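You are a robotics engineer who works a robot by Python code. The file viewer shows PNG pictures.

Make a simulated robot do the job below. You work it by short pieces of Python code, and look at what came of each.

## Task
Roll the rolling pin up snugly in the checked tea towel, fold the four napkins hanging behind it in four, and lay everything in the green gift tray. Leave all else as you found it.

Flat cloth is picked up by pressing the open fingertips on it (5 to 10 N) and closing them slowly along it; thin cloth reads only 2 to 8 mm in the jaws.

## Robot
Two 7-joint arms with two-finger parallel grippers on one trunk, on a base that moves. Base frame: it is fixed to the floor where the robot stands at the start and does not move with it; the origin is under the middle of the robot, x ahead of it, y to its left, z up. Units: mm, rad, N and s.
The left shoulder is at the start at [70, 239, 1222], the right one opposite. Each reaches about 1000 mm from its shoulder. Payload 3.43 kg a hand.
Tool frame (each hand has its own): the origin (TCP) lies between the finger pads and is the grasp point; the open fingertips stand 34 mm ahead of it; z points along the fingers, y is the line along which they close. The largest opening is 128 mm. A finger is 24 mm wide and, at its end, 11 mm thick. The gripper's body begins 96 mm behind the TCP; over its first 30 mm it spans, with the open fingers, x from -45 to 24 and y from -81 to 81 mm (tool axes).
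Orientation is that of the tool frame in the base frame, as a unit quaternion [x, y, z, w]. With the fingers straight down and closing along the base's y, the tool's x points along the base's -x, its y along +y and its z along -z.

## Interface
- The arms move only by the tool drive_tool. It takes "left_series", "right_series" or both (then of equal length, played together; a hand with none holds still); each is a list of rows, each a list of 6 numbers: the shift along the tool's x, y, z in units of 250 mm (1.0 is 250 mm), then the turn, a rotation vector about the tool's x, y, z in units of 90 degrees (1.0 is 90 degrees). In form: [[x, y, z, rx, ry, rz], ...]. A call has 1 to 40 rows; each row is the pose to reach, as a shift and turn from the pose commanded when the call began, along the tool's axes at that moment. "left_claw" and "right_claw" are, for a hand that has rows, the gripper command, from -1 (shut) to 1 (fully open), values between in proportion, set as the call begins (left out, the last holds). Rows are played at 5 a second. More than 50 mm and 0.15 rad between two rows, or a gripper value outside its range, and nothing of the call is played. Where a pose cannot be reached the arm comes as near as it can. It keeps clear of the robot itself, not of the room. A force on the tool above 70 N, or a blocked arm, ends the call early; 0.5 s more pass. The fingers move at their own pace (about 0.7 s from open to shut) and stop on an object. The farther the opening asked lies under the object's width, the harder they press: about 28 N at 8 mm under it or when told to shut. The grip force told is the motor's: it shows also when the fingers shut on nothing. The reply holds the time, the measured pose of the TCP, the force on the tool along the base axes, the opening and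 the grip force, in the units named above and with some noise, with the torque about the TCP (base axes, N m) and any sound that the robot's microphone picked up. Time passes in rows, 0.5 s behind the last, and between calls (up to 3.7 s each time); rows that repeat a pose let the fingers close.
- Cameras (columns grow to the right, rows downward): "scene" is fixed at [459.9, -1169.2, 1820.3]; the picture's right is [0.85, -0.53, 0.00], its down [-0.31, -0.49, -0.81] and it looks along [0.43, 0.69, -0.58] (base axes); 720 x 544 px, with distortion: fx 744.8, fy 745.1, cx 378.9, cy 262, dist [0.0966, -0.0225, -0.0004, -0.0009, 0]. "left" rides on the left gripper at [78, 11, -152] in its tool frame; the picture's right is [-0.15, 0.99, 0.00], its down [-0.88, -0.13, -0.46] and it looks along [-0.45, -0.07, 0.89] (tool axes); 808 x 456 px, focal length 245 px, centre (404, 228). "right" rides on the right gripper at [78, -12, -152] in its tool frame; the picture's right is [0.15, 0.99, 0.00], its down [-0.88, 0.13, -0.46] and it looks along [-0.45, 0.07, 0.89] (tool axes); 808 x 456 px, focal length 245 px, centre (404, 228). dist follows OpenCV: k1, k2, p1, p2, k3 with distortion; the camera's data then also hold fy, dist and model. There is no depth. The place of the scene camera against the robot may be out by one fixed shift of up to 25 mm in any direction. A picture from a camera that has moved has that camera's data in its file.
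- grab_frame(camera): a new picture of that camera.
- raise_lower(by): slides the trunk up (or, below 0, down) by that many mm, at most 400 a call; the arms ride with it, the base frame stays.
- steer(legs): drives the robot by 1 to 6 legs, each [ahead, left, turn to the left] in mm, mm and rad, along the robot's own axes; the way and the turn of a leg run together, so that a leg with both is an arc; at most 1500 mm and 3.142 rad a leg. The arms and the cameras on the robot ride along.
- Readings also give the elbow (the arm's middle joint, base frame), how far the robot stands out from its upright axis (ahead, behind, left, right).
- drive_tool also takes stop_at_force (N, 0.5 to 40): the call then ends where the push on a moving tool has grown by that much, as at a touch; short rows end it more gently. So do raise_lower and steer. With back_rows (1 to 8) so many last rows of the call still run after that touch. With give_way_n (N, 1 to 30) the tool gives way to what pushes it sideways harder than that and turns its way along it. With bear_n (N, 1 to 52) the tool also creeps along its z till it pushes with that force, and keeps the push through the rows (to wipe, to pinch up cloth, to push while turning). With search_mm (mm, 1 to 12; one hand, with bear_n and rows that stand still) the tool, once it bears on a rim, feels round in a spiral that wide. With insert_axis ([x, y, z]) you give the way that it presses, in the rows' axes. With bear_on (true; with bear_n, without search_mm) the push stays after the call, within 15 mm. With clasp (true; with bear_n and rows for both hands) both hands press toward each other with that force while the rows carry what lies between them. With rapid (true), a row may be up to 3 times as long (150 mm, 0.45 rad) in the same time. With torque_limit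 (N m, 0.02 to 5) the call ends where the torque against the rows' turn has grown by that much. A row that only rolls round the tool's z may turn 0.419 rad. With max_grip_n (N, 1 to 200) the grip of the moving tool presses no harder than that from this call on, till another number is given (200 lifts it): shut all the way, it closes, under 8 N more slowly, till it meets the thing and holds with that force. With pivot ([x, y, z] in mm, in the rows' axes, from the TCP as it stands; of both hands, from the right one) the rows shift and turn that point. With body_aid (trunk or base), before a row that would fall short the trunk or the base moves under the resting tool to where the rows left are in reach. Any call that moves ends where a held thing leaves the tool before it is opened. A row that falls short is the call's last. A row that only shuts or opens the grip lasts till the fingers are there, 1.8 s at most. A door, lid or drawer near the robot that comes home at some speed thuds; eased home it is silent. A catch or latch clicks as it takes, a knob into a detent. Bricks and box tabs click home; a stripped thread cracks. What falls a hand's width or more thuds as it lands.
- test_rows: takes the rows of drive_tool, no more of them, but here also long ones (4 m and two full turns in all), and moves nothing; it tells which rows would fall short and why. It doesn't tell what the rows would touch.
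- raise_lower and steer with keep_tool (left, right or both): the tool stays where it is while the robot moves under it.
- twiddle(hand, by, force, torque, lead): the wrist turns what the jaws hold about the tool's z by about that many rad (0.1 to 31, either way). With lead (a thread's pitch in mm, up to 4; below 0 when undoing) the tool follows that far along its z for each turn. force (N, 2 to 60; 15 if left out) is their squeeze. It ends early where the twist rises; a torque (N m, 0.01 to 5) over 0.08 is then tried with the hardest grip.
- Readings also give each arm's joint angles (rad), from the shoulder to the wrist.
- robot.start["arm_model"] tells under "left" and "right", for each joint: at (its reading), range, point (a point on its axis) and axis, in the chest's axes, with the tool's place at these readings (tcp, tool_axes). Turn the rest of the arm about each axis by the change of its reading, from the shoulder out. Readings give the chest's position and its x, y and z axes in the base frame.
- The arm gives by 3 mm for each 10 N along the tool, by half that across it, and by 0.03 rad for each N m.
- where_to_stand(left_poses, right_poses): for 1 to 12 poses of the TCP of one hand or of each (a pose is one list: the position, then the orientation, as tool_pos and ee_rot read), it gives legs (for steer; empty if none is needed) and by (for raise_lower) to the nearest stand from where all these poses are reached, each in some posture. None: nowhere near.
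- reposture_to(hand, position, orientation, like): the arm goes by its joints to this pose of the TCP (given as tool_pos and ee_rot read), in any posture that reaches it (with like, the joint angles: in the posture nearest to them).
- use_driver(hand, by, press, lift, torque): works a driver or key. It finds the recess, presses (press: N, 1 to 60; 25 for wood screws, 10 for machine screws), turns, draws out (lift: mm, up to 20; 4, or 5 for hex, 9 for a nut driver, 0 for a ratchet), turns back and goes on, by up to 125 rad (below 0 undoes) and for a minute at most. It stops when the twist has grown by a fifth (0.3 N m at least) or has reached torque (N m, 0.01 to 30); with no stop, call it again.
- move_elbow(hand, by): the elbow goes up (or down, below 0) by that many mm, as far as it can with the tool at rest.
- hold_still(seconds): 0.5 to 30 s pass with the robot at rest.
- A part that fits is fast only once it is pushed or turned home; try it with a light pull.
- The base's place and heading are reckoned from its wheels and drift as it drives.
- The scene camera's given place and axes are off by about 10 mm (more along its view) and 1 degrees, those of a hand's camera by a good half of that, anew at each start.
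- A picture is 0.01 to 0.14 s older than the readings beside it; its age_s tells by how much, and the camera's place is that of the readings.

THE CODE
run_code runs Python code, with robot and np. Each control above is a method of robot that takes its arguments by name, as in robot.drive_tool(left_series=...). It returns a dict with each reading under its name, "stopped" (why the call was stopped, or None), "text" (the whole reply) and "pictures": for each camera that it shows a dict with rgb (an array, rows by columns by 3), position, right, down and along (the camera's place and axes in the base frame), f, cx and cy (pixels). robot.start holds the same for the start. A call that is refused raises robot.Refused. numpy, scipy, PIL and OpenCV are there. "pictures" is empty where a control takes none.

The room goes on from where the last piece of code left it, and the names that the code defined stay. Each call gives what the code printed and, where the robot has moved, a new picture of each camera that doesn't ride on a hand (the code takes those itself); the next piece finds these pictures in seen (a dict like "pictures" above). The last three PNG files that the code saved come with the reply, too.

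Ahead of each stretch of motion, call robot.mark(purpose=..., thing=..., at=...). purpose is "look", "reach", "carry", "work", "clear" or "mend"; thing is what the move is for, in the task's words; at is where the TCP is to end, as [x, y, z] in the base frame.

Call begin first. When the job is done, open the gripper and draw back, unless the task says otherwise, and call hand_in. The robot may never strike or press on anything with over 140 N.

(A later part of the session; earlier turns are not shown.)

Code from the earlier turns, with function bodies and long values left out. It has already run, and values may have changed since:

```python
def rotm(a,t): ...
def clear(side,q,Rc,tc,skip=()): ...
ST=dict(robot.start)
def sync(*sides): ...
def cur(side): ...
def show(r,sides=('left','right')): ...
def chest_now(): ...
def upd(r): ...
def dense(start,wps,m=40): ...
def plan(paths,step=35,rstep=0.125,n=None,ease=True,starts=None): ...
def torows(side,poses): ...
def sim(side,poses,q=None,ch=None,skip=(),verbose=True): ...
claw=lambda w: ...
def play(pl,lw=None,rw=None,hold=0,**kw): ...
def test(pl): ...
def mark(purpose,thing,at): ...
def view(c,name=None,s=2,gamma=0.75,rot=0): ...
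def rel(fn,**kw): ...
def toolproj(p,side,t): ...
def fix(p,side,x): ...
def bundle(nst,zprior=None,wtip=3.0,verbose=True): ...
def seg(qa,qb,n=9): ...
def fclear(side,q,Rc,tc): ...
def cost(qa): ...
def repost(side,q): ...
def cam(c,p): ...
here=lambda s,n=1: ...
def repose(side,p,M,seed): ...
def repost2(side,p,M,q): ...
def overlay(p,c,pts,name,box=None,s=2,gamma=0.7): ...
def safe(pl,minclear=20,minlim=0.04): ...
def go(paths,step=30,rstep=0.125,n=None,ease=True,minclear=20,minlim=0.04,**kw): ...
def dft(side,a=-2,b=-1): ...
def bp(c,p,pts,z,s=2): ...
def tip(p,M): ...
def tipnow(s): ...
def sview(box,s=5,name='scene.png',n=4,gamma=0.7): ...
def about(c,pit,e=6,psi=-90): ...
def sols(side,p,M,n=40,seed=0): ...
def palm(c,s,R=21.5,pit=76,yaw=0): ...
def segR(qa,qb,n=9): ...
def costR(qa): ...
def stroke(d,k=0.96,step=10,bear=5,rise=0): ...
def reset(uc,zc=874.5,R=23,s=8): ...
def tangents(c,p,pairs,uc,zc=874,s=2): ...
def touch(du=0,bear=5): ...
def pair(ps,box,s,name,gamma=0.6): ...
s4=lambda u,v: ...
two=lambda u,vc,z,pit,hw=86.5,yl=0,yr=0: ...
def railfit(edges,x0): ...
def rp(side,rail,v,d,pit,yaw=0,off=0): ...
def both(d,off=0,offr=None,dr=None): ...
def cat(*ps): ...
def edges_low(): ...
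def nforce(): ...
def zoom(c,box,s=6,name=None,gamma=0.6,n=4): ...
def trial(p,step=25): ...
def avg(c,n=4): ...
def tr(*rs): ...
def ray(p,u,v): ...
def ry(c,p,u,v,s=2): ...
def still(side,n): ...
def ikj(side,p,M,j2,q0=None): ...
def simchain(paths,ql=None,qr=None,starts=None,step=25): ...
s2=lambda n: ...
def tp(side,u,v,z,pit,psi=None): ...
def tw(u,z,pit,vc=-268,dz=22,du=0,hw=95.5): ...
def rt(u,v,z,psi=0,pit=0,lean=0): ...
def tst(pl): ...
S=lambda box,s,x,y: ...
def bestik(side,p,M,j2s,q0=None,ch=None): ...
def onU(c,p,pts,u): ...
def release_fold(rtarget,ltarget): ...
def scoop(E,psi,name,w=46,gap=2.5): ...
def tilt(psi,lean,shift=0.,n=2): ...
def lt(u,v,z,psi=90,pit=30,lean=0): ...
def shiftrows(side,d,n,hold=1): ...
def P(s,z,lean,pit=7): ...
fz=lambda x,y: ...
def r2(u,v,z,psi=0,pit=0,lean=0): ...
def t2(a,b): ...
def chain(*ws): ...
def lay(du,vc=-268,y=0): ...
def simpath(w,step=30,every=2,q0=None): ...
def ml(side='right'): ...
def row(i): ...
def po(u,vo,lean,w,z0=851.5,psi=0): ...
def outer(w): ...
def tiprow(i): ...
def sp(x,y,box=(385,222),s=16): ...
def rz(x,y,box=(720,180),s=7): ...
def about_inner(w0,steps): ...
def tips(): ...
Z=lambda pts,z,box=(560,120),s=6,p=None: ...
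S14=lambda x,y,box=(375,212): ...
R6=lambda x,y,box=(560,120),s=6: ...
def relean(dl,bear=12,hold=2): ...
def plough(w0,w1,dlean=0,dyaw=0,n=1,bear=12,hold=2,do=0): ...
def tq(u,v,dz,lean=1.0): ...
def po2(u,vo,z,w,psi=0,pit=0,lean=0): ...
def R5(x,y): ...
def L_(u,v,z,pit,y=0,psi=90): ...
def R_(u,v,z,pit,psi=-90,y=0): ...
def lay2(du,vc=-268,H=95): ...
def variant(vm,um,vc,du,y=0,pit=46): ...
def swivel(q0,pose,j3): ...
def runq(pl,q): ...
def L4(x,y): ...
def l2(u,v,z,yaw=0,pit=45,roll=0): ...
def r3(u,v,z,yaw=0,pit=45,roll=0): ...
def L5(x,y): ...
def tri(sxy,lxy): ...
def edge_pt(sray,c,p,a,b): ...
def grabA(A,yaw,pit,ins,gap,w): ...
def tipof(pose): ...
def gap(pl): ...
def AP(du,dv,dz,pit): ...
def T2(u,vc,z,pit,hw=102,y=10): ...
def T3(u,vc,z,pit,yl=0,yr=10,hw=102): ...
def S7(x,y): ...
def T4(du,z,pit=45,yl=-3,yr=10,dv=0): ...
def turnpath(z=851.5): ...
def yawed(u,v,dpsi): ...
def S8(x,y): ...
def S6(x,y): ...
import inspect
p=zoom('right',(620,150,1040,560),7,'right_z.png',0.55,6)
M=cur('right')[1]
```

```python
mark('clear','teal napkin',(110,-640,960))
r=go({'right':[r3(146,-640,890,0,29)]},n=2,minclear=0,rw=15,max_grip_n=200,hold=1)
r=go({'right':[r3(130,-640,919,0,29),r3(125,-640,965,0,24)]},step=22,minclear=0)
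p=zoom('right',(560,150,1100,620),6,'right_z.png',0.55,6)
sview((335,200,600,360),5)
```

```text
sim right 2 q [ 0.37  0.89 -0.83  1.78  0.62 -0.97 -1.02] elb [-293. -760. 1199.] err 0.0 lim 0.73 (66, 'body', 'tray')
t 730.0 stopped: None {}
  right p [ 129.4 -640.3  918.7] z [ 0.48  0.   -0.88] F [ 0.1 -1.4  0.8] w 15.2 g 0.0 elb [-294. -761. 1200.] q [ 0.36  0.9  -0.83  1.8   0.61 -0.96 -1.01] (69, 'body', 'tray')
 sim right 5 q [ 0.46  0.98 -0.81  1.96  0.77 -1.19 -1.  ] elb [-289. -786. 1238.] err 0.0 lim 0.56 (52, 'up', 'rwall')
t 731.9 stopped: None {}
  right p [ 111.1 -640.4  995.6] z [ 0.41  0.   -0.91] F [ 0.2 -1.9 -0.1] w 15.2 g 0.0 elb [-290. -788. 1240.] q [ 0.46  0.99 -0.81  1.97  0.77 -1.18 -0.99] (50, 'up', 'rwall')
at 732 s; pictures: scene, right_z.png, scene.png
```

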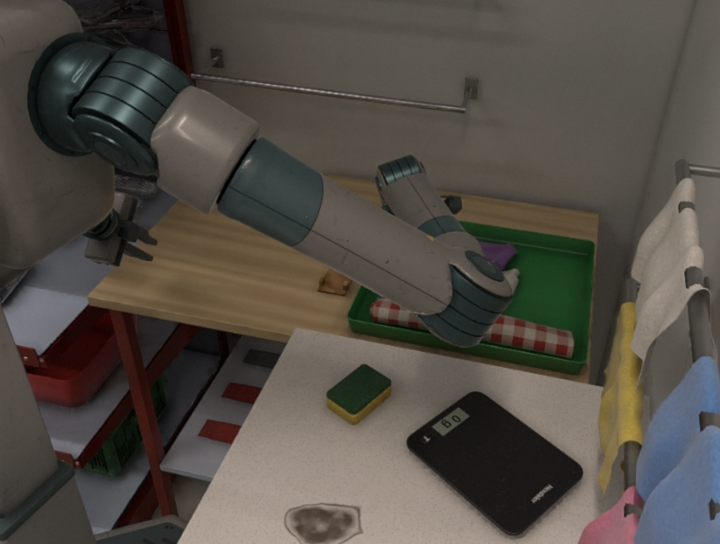

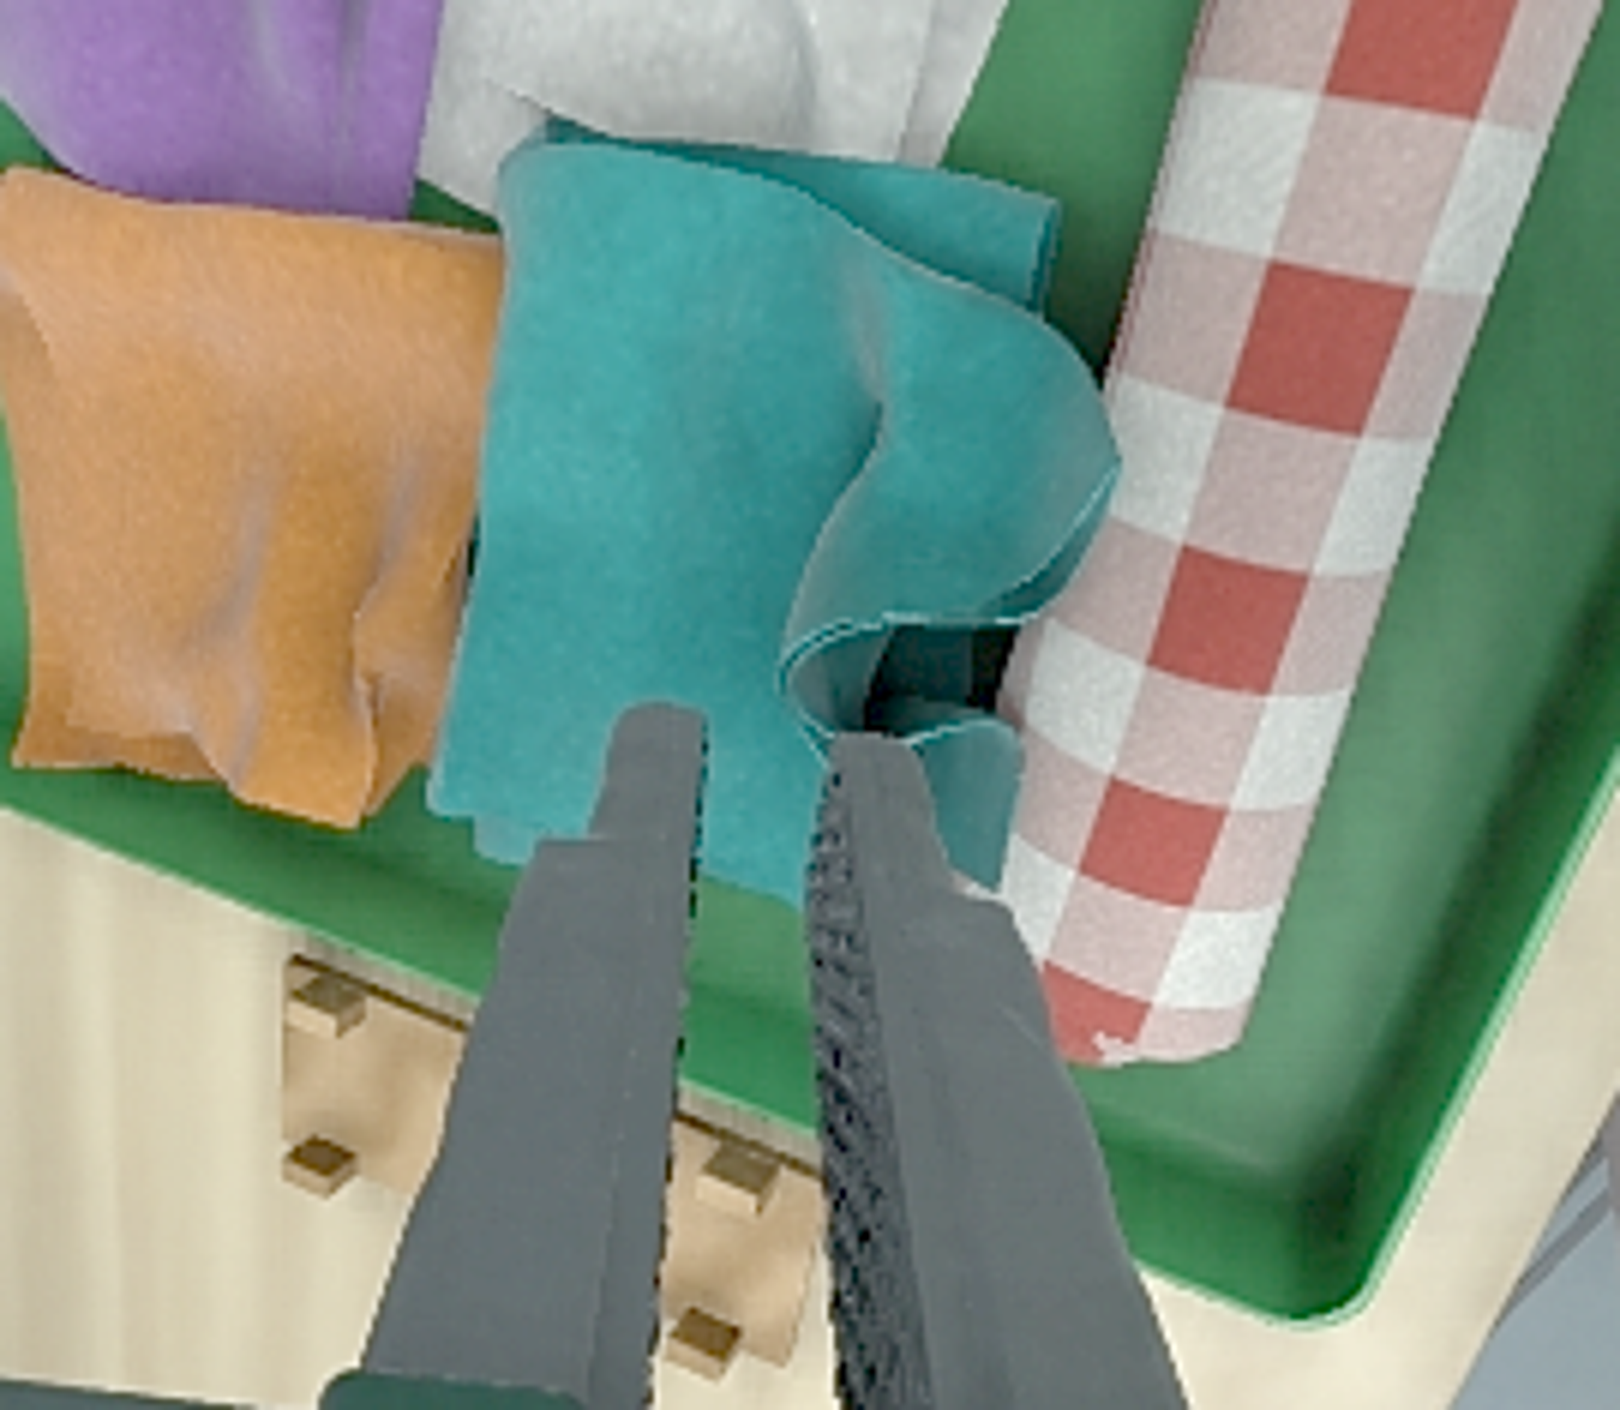

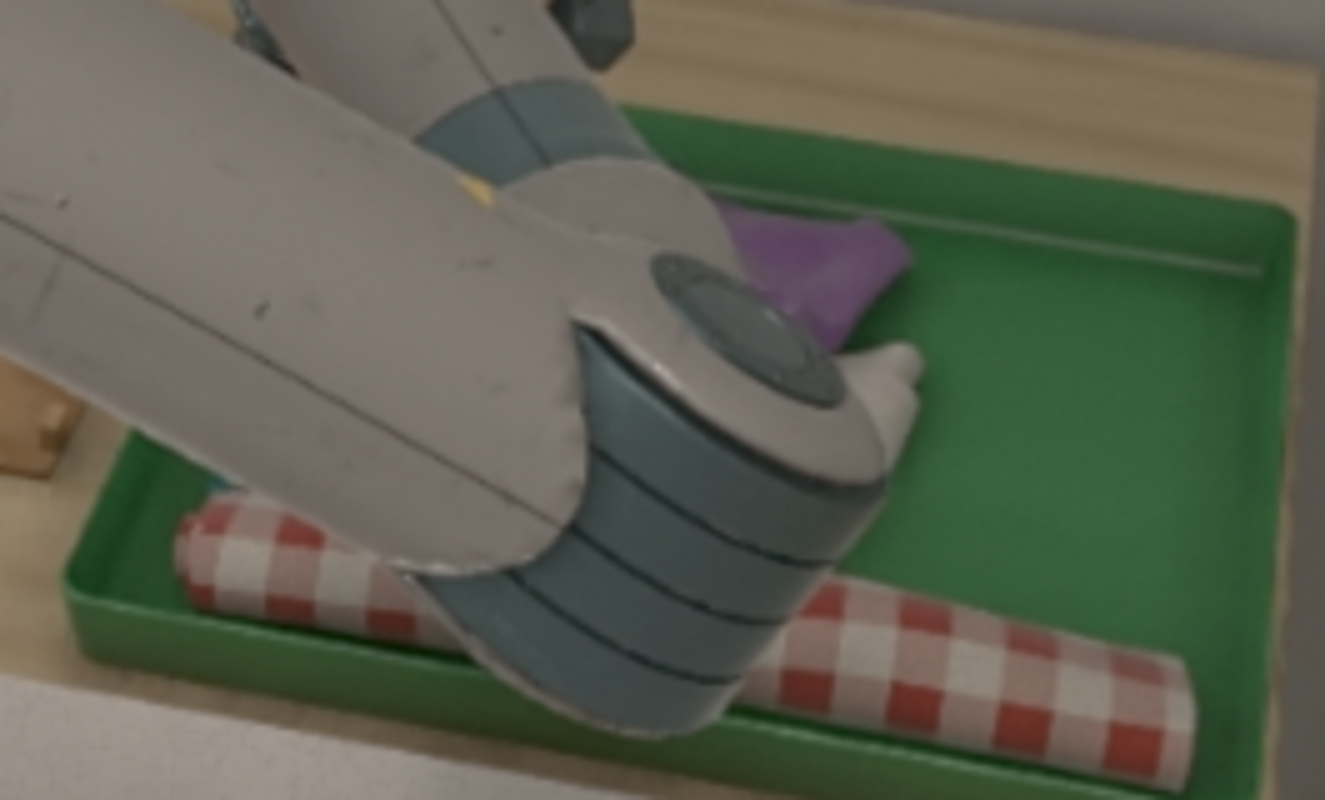

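```python
pA=p
def z2(x,y,box=(560,150),s=6): return (box[0]+x*2/s, box[1]+y*2/s)
pts={'corner':(1118,465),'archtop':(782,680),'wingedge1':(890,620),'wingedge2':(1020,620),'leftwing':(1010,730),'leftcorner':(1000,890),'ridge':(880,420),'botcorner':(1058,203),'ff_mid':(960,290),'ff2':(1070,335),'leftedge':(800,905),'foldL':(432,805),'foldR':(505,170)}
for k,v in pts.items():
    print(k,[tuple(bp('right',pA,[z2(*v)],z)[0]) for z in (862,880,900)])
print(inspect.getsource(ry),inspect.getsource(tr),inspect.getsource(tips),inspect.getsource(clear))
```

```text
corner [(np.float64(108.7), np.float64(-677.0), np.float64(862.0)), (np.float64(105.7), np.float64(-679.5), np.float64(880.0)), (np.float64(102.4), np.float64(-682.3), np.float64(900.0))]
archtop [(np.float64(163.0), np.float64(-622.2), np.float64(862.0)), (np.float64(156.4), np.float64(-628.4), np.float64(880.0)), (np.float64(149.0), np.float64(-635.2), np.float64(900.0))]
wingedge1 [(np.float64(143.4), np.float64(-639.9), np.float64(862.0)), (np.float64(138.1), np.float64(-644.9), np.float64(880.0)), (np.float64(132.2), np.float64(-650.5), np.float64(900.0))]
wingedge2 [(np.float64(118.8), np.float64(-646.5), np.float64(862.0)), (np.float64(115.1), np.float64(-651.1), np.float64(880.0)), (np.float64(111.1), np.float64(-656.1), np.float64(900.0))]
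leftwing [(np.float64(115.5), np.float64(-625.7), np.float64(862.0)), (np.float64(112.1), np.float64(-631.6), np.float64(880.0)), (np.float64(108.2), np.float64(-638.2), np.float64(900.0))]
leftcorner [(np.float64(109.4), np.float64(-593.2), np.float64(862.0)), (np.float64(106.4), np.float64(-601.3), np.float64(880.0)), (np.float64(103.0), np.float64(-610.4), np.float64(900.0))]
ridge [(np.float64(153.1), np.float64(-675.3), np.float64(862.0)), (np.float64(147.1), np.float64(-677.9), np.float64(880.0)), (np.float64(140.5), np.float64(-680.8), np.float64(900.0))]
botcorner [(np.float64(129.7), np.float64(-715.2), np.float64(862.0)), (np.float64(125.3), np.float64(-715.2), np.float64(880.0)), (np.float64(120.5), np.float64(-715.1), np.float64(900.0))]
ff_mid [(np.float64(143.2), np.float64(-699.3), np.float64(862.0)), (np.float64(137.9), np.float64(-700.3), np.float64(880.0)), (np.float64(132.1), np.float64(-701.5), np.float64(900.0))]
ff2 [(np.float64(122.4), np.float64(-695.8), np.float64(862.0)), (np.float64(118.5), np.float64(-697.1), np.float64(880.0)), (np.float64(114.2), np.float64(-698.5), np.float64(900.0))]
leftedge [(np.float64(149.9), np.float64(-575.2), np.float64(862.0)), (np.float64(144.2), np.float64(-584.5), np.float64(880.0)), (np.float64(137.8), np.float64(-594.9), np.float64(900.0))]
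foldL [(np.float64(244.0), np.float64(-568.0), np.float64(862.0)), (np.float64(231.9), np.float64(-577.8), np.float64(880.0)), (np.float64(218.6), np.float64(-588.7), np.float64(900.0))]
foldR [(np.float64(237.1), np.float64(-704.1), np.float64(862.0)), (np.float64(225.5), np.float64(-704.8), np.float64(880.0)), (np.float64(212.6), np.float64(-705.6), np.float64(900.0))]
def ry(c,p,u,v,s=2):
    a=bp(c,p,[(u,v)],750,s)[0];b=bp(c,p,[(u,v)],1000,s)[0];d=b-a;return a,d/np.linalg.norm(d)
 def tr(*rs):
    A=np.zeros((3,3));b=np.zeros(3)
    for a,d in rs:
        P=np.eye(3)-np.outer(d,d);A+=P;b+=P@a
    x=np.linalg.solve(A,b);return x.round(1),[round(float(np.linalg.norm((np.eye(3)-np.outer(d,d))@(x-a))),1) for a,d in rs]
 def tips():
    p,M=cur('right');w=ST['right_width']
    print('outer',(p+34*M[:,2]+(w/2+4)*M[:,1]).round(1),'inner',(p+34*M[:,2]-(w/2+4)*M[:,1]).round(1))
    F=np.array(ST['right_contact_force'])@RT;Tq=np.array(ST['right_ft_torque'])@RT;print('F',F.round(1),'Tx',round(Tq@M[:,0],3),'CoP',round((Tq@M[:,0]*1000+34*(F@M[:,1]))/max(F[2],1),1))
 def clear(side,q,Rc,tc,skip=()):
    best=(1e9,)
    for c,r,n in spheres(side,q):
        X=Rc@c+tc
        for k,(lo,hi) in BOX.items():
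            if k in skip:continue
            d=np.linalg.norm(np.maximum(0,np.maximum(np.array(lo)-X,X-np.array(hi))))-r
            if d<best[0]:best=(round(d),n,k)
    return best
at 732 s; pictures: none, as the robot has not moved
```

```python
for pit in (0,5,10):
    pl=plan({'right':[r2(140,-643,930,0,pit,0),r2(137,-643,862,0,pit,0)]},step=30,rstep=0.14)
    print(pit,safe(pl,0))
```

```text
sim right 15 q [ 0.8   0.77 -1.22  1.44  1.06 -1.3  -2.73] elb [-168. -745. 1238.] err 0.0 lim 0.27 (49, 'up', 'rwall')
0 True
 sim right 15 q [ 0.77  0.81 -1.21  1.51  1.01 -1.21 -2.68] elb [-187. -755. 1239.] err 0.0 lim 0.32 (48, 'up', 'rwall')
5 True
 sim right 15 q [ 0.73  0.85 -1.21  1.58  0.95 -1.13 -2.63] elb [-205. -764. 1240.] err 0.0 lim 0.37 (47, 'up', 'rwall')
10 True
at 732 s; pictures: scene
```

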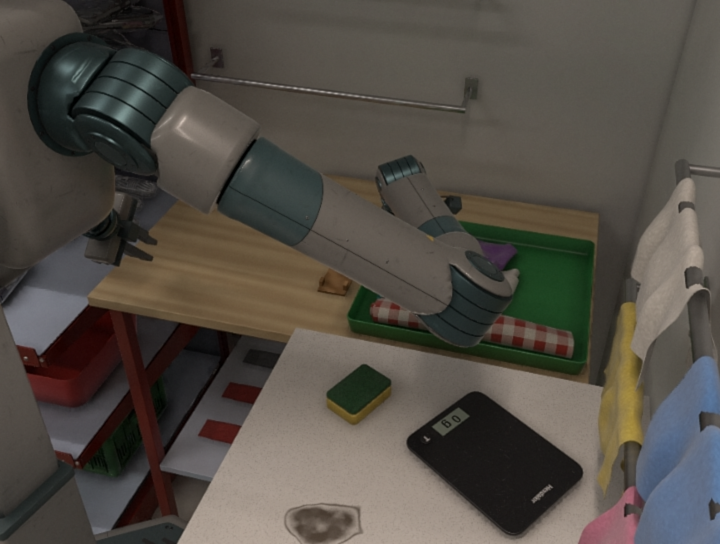

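```python
mark('reach','teal napkin',(137,-643,900))
r=go({'right':[r2(140,-643,930,0,3,0)]},step=30,rstep=0.14,minclear=10,rw=72)
pB=view('right')
zoom('right',(560,150,1100,620),6,'right_z.png',0.55,6)
```

```text
sim right 13 q [ 0.85  0.85 -1.19  1.61  1.08 -1.37 -2.66] elb [-180. -769. 1267.] err 0.0 lim 0.35 (48, 'up', 'rwall')
t 735.1 stopped: None {}
  right p [ 139.  -643.4  963.7] z [ 0.05  0.   -1.  ] F [ 0.2 -1.1  1.1] w 71.5 g 0.1 elb [-181. -771. 1268.] q [ 0.85  0.86 -1.18  1.63  1.08 -1.37 -2.65] (67, 'up', 'rwall')
at 735 s; pictures: scene, right.png, right_z.png
```

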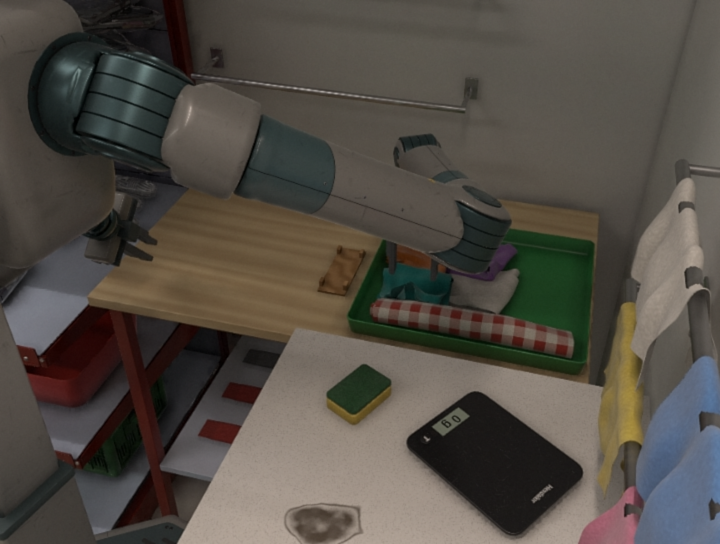

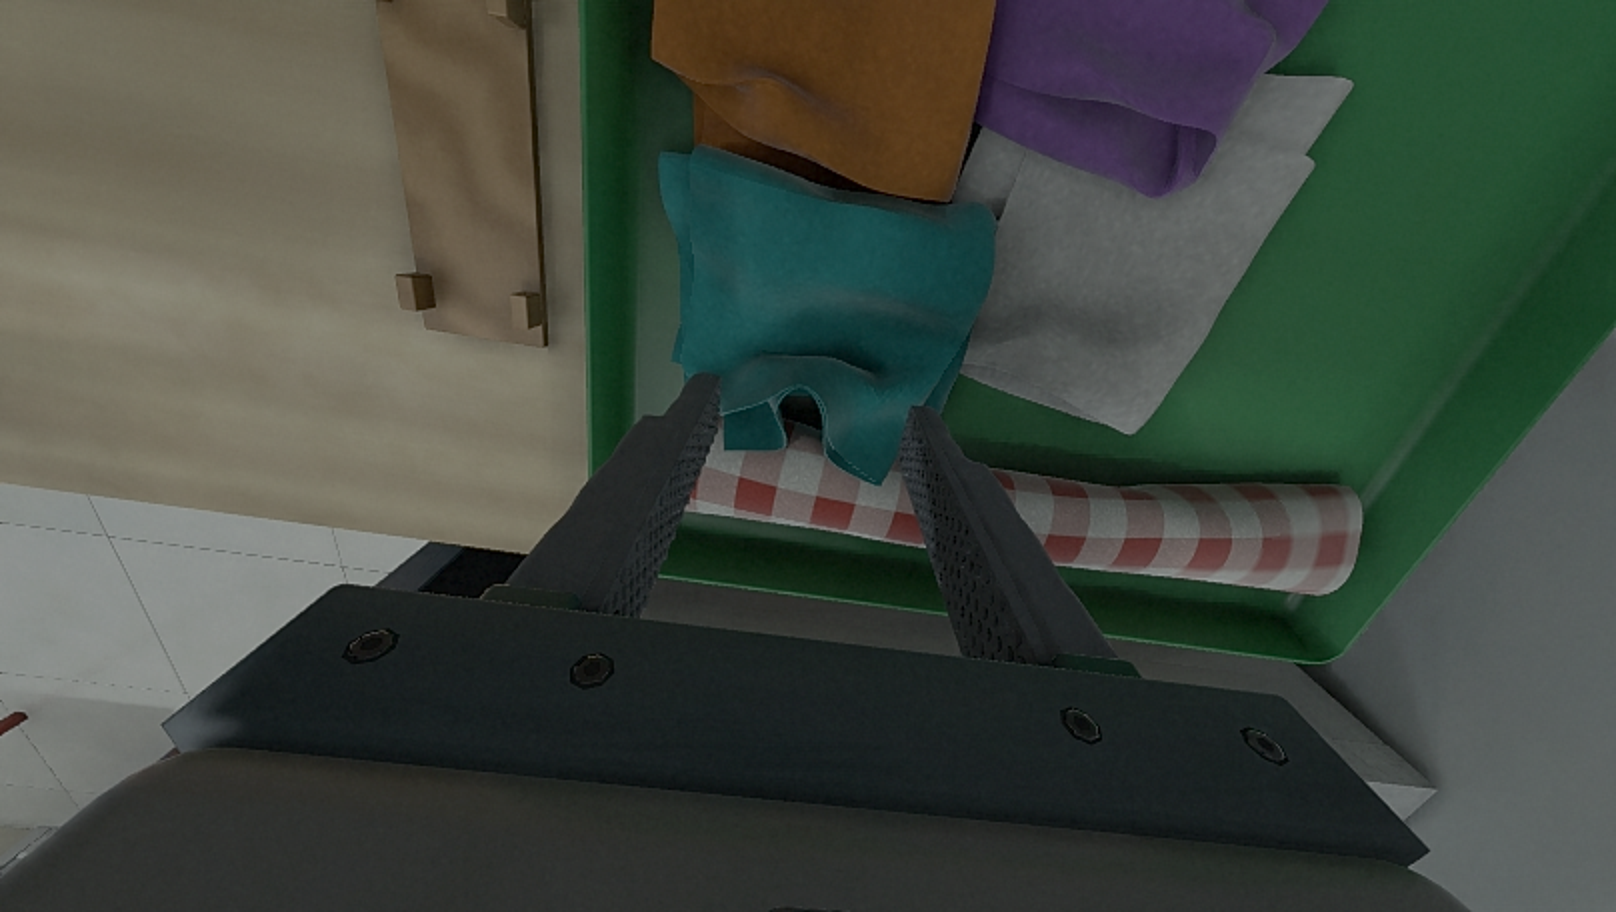

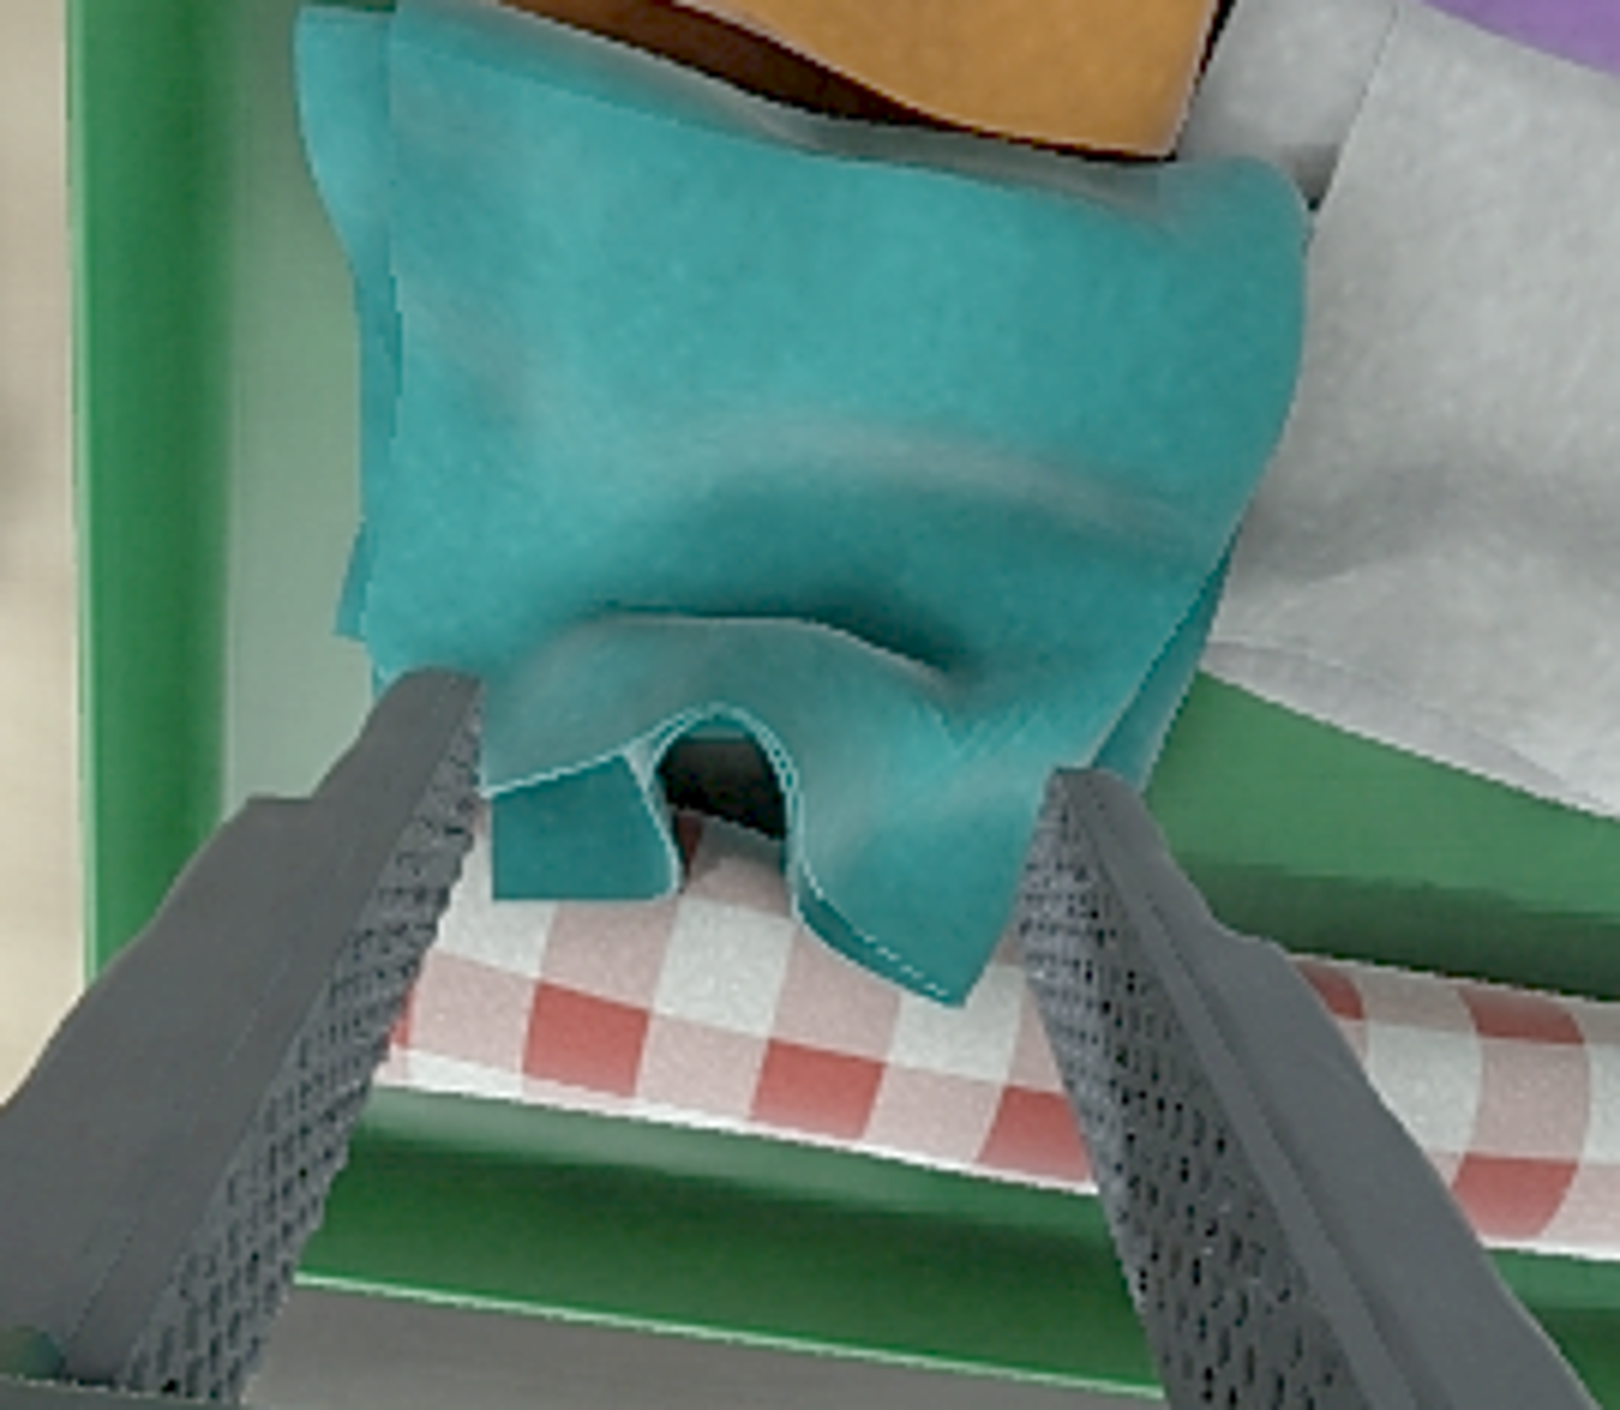

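```python
def t2(a,b): return tr(ry('right',pA,*z2(*a)),ry('right',pB,*z2(*b)))
print('corner',t2((1118,465),(962,1003)))
print('arch',t2((782,680),(715,708)))
print('neckR',t2((1020,620),(800,915)))
print('neckL',t2((1010,730),(678,890)))
print('cornerL',t2((1000,890),(494,897)))
print('foldL',t2((432,805),(398,5)))
for k,v in {'botL':(337,632),'topLedge':(365,640),'Redge1':(1100,760),'Redge2':(1200,600),'botRedge':(1145,790),'ridge':(740,615),'valley':(800,590),'foldmid':(850,130),'foldR':(1280,180),'topLayerEdge':(490,795)}.items():
    print(k,[list(map(float,bp('right',pB,[z2(*v)],z)[0])) for z in (860,875,890)])
sview((335,200,600,360),5)
```

```text
corner (array([ 102.6, -682.9,  900.6]), [0.5, 0.5])
arch (array([ 146.6, -637.1,  906.2]), [0.3, 0.3])
neckR (array([ 112. , -655.3,  896.1]), [0.2, 0.2])
neckL (array([ 110.4, -635.4,  890. ]), [0.5, 0.5])
cornerL (array([ 104.7, -606.2,  890.3]), [0.2, 0.2])
foldL (array([ 227.5, -581.9,  886.9]), [0.4, 0.4])
botL [[136.2, -571.7, 860.0], [140.3, -575.3, 875.0], [144.4, -578.9, 890.0]]
topLedge [[135.5, -576.5, 860.0], [139.7, -579.8, 875.0], [143.9, -583.2, 890.0]]
Redge1 [[134.6, -706.9, 860.0], [138.9, -702.4, 875.0], [143.1, -698.0, 890.0]]
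Redge2 [[165.0, -716.4, 860.0], [167.4, -711.4, 875.0], [169.8, -706.3, 890.0]]
botRedge [[130.4, -716.3, 860.0], [134.9, -711.3, 875.0], [139.4, -706.2, 890.0]]
ridge [[150.0, -639.6, 860.0], [153.3, -639.1, 875.0], [156.6, -638.7, 890.0]]
valley [[155.8, -649.0, 860.0], [158.8, -648.0, 875.0], [161.8, -647.0, 890.0]]
foldmid [[224.9, -644.4, 860.0], [223.8, -643.7, 875.0], [222.6, -643.0, 890.0]]
foldR [[228.7, -710.3, 860.0], [227.3, -705.7, 875.0], [225.9, -701.0, 890.0]]
topLayerEdge [[110.8, -600.2, 860.0], [116.5, -602.2, 875.0], [122.1, -604.1, 890.0]]
at 735 s; pictures: scene.png
```

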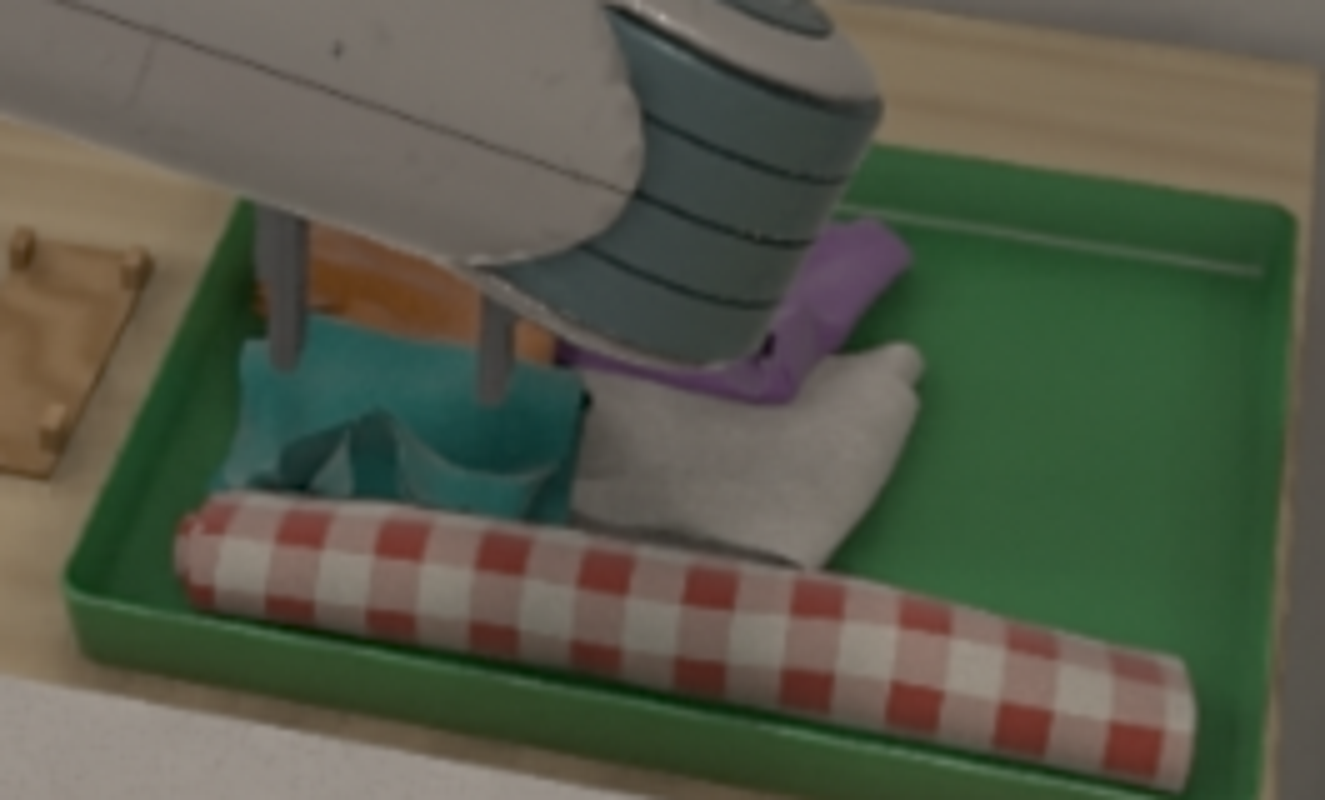

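```python
mark('mend','teal napkin',(148,-638,922))
r=go({'right':[r2(147,-638,912,0,-6,0),r2(148,-638,889,0,-8,0)]},step=12,minclear=0,rw=40)
zoom('right',(560,150,1100,620),6,'right_z.png',0.55,6)
```

```text
sim right 5 q [ 0.89  0.69 -1.23  1.32  1.15 -1.47 -2.78] elb [-127. -728. 1249.] err 0.0 lim 0.22 (75, 'up', 'rwall')
t 736.6 stopped: None {}
  right p [ 153.2 -637.9  922.5] z [-0.14  0.   -0.99] F [ 0.1 -0.6  0.8] w 39.5 g 0.1 elb [-128. -730. 1249.] q [ 0.89  0.7  -1.23  1.35  1.15 -1.47 -2.77] (107, 'up', 'rwall')
at 737 s; pictures: scene, right_z.png
```

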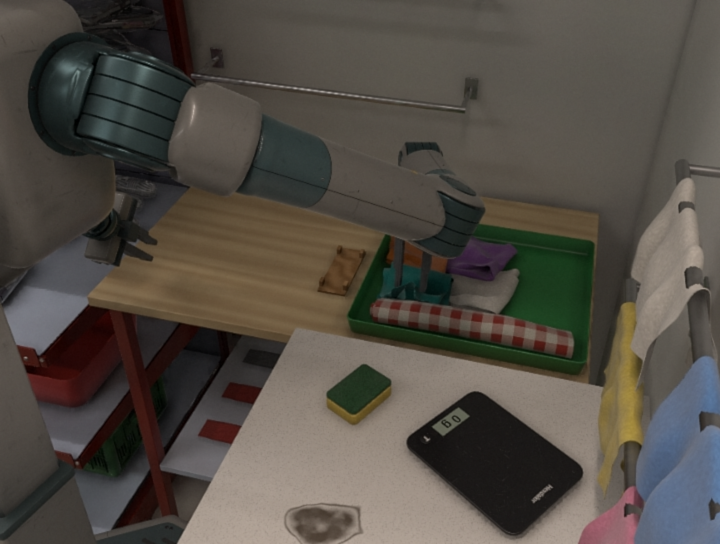

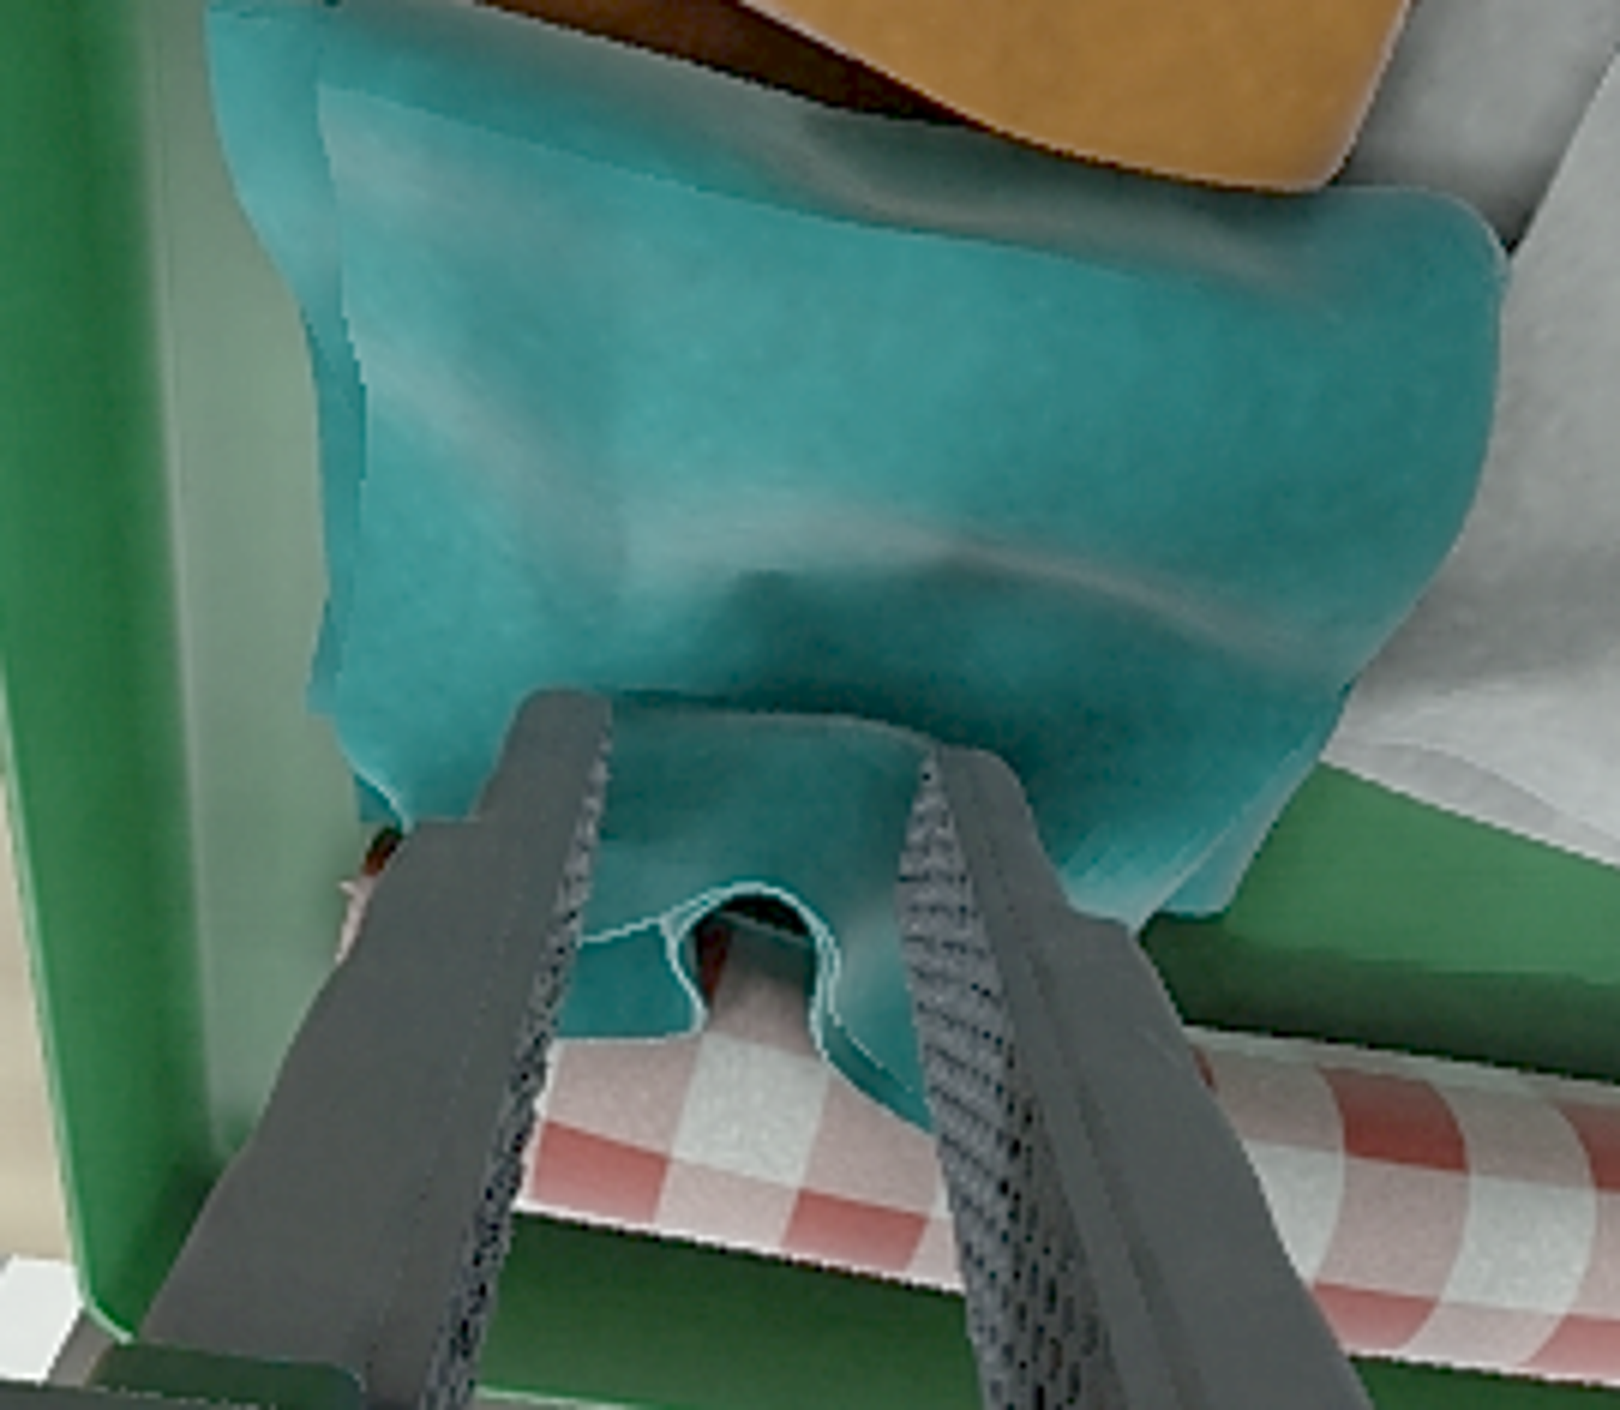

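```python
r=play(still('right',4),rw=0)
r=go({'right':[r2(158,-640,925,0,-4,0),r2(190,-642,960,0,3,0)]},step=20,minclear=0)
pC=view('right')
sview((335,200,600,360),5)
```

```text
t 738.7 stopped: None {}
  right p [ 153.9 -638.3  922.3] z [-0.14  0.   -0.99] F [ 0.7 -0.5  0.9] w 3.1 g 28.3 elb [-128. -730. 1249.] q [ 0.89  0.7  -1.23  1.34  1.15 -1.47 -2.77] (108, 'up', 'rwall')
 sim right 6 q [ 0.94  0.77 -1.17  1.5   1.12 -1.43 -2.71] elb [-140. -753. 1276.] err 0.0 lim 0.23 (85, 'up', 'rwall')
t 740.4 stopped: None {}
  right p [ 189.2 -642.2  994.1] z [ 0.05  0.   -1.  ] F [-0.4 -1.4  1.2] w 3.1 g 27.9 elb [-141. -754. 1276.] q [ 0.94  0.78 -1.17  1.51  1.12 -1.43 -2.7 ] (83, 'up', 'rwall')
at 741 s; pictures: scene, right.png, scene.png
```

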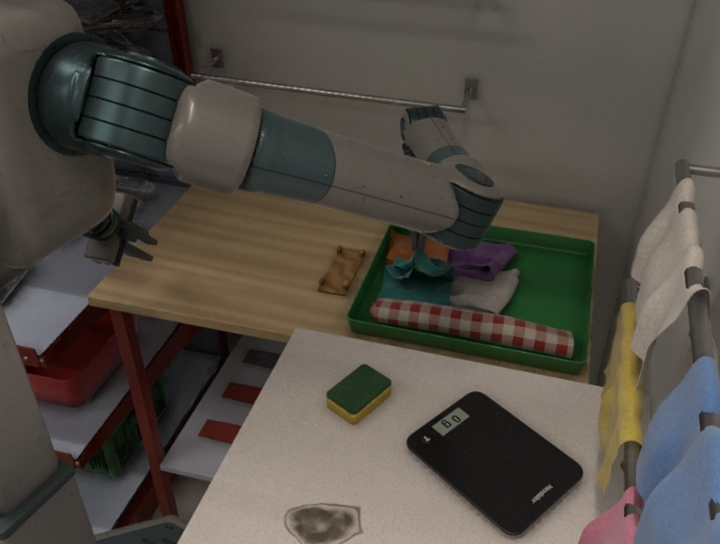

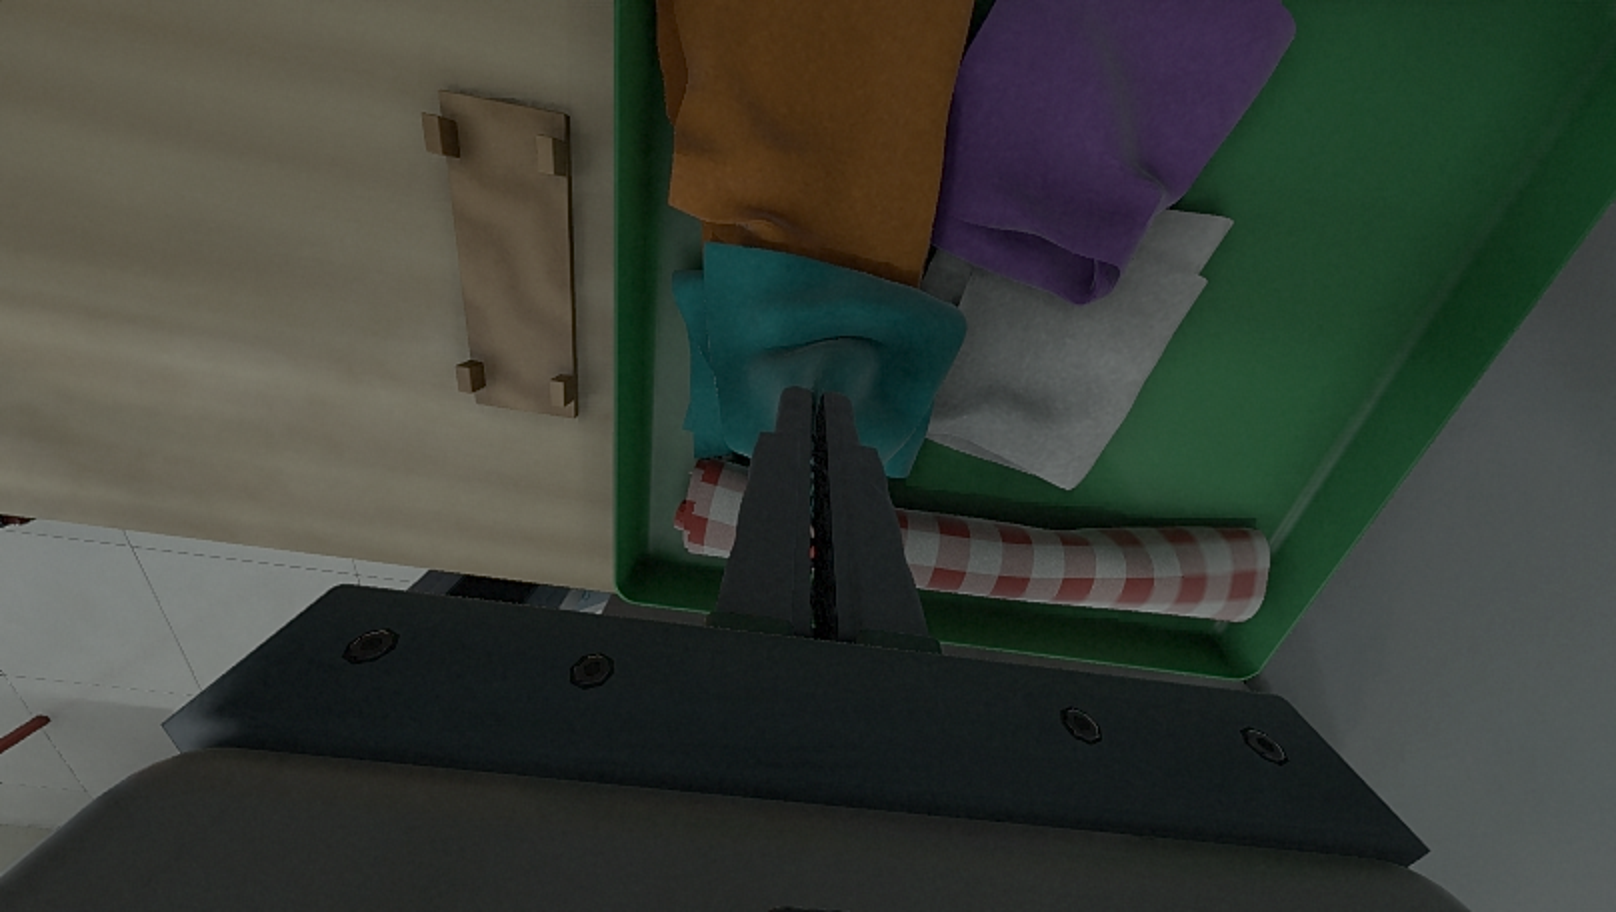

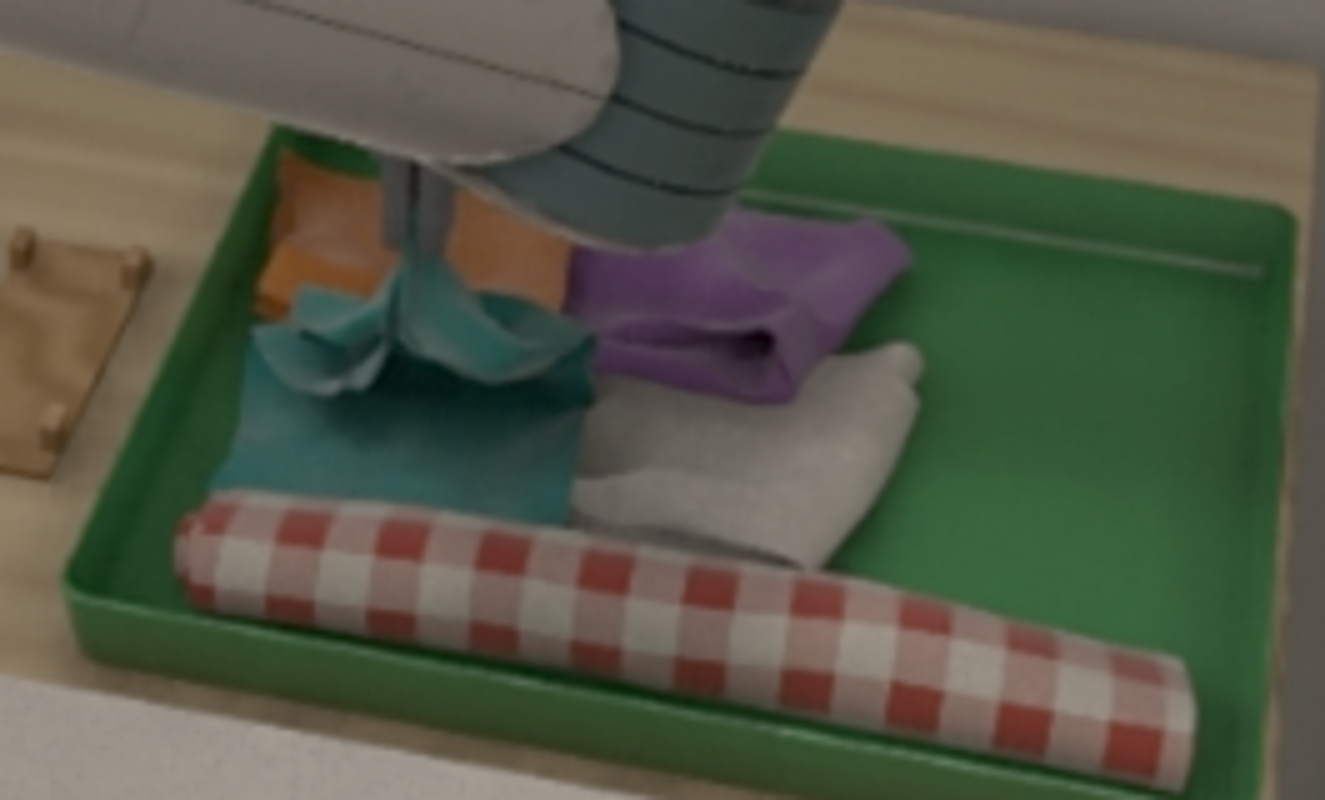

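```python
r=go({'right':[r2(222,-643,990,0,5,0),r2(258,-643,982,0,6,0)]},step=20,minclear=0)
pC=view('right')
sview((335,200,600,360),5)
```

```text
sim right 5 q [ 1.02  0.67 -1.16  1.31  1.11 -1.41 -2.8 ] elb [ -96. -726. 1284.] err 0.0 lim 0.2 (86, 'up', 'rwall')
t 742.0 stopped: None {}
  right p [ 255.7 -642.8 1015.5] z [ 0.1  -0.   -0.99] F [-0.5 -0.9  1.4] w 3.1 g 28.0 elb [ -97. -728. 1284.] q [ 1.02  0.68 -1.15  1.34  1.11 -1.42 -2.78] (109, 'up', 'rwall')
at 742 s; pictures: scene, right.png, scene.png
```

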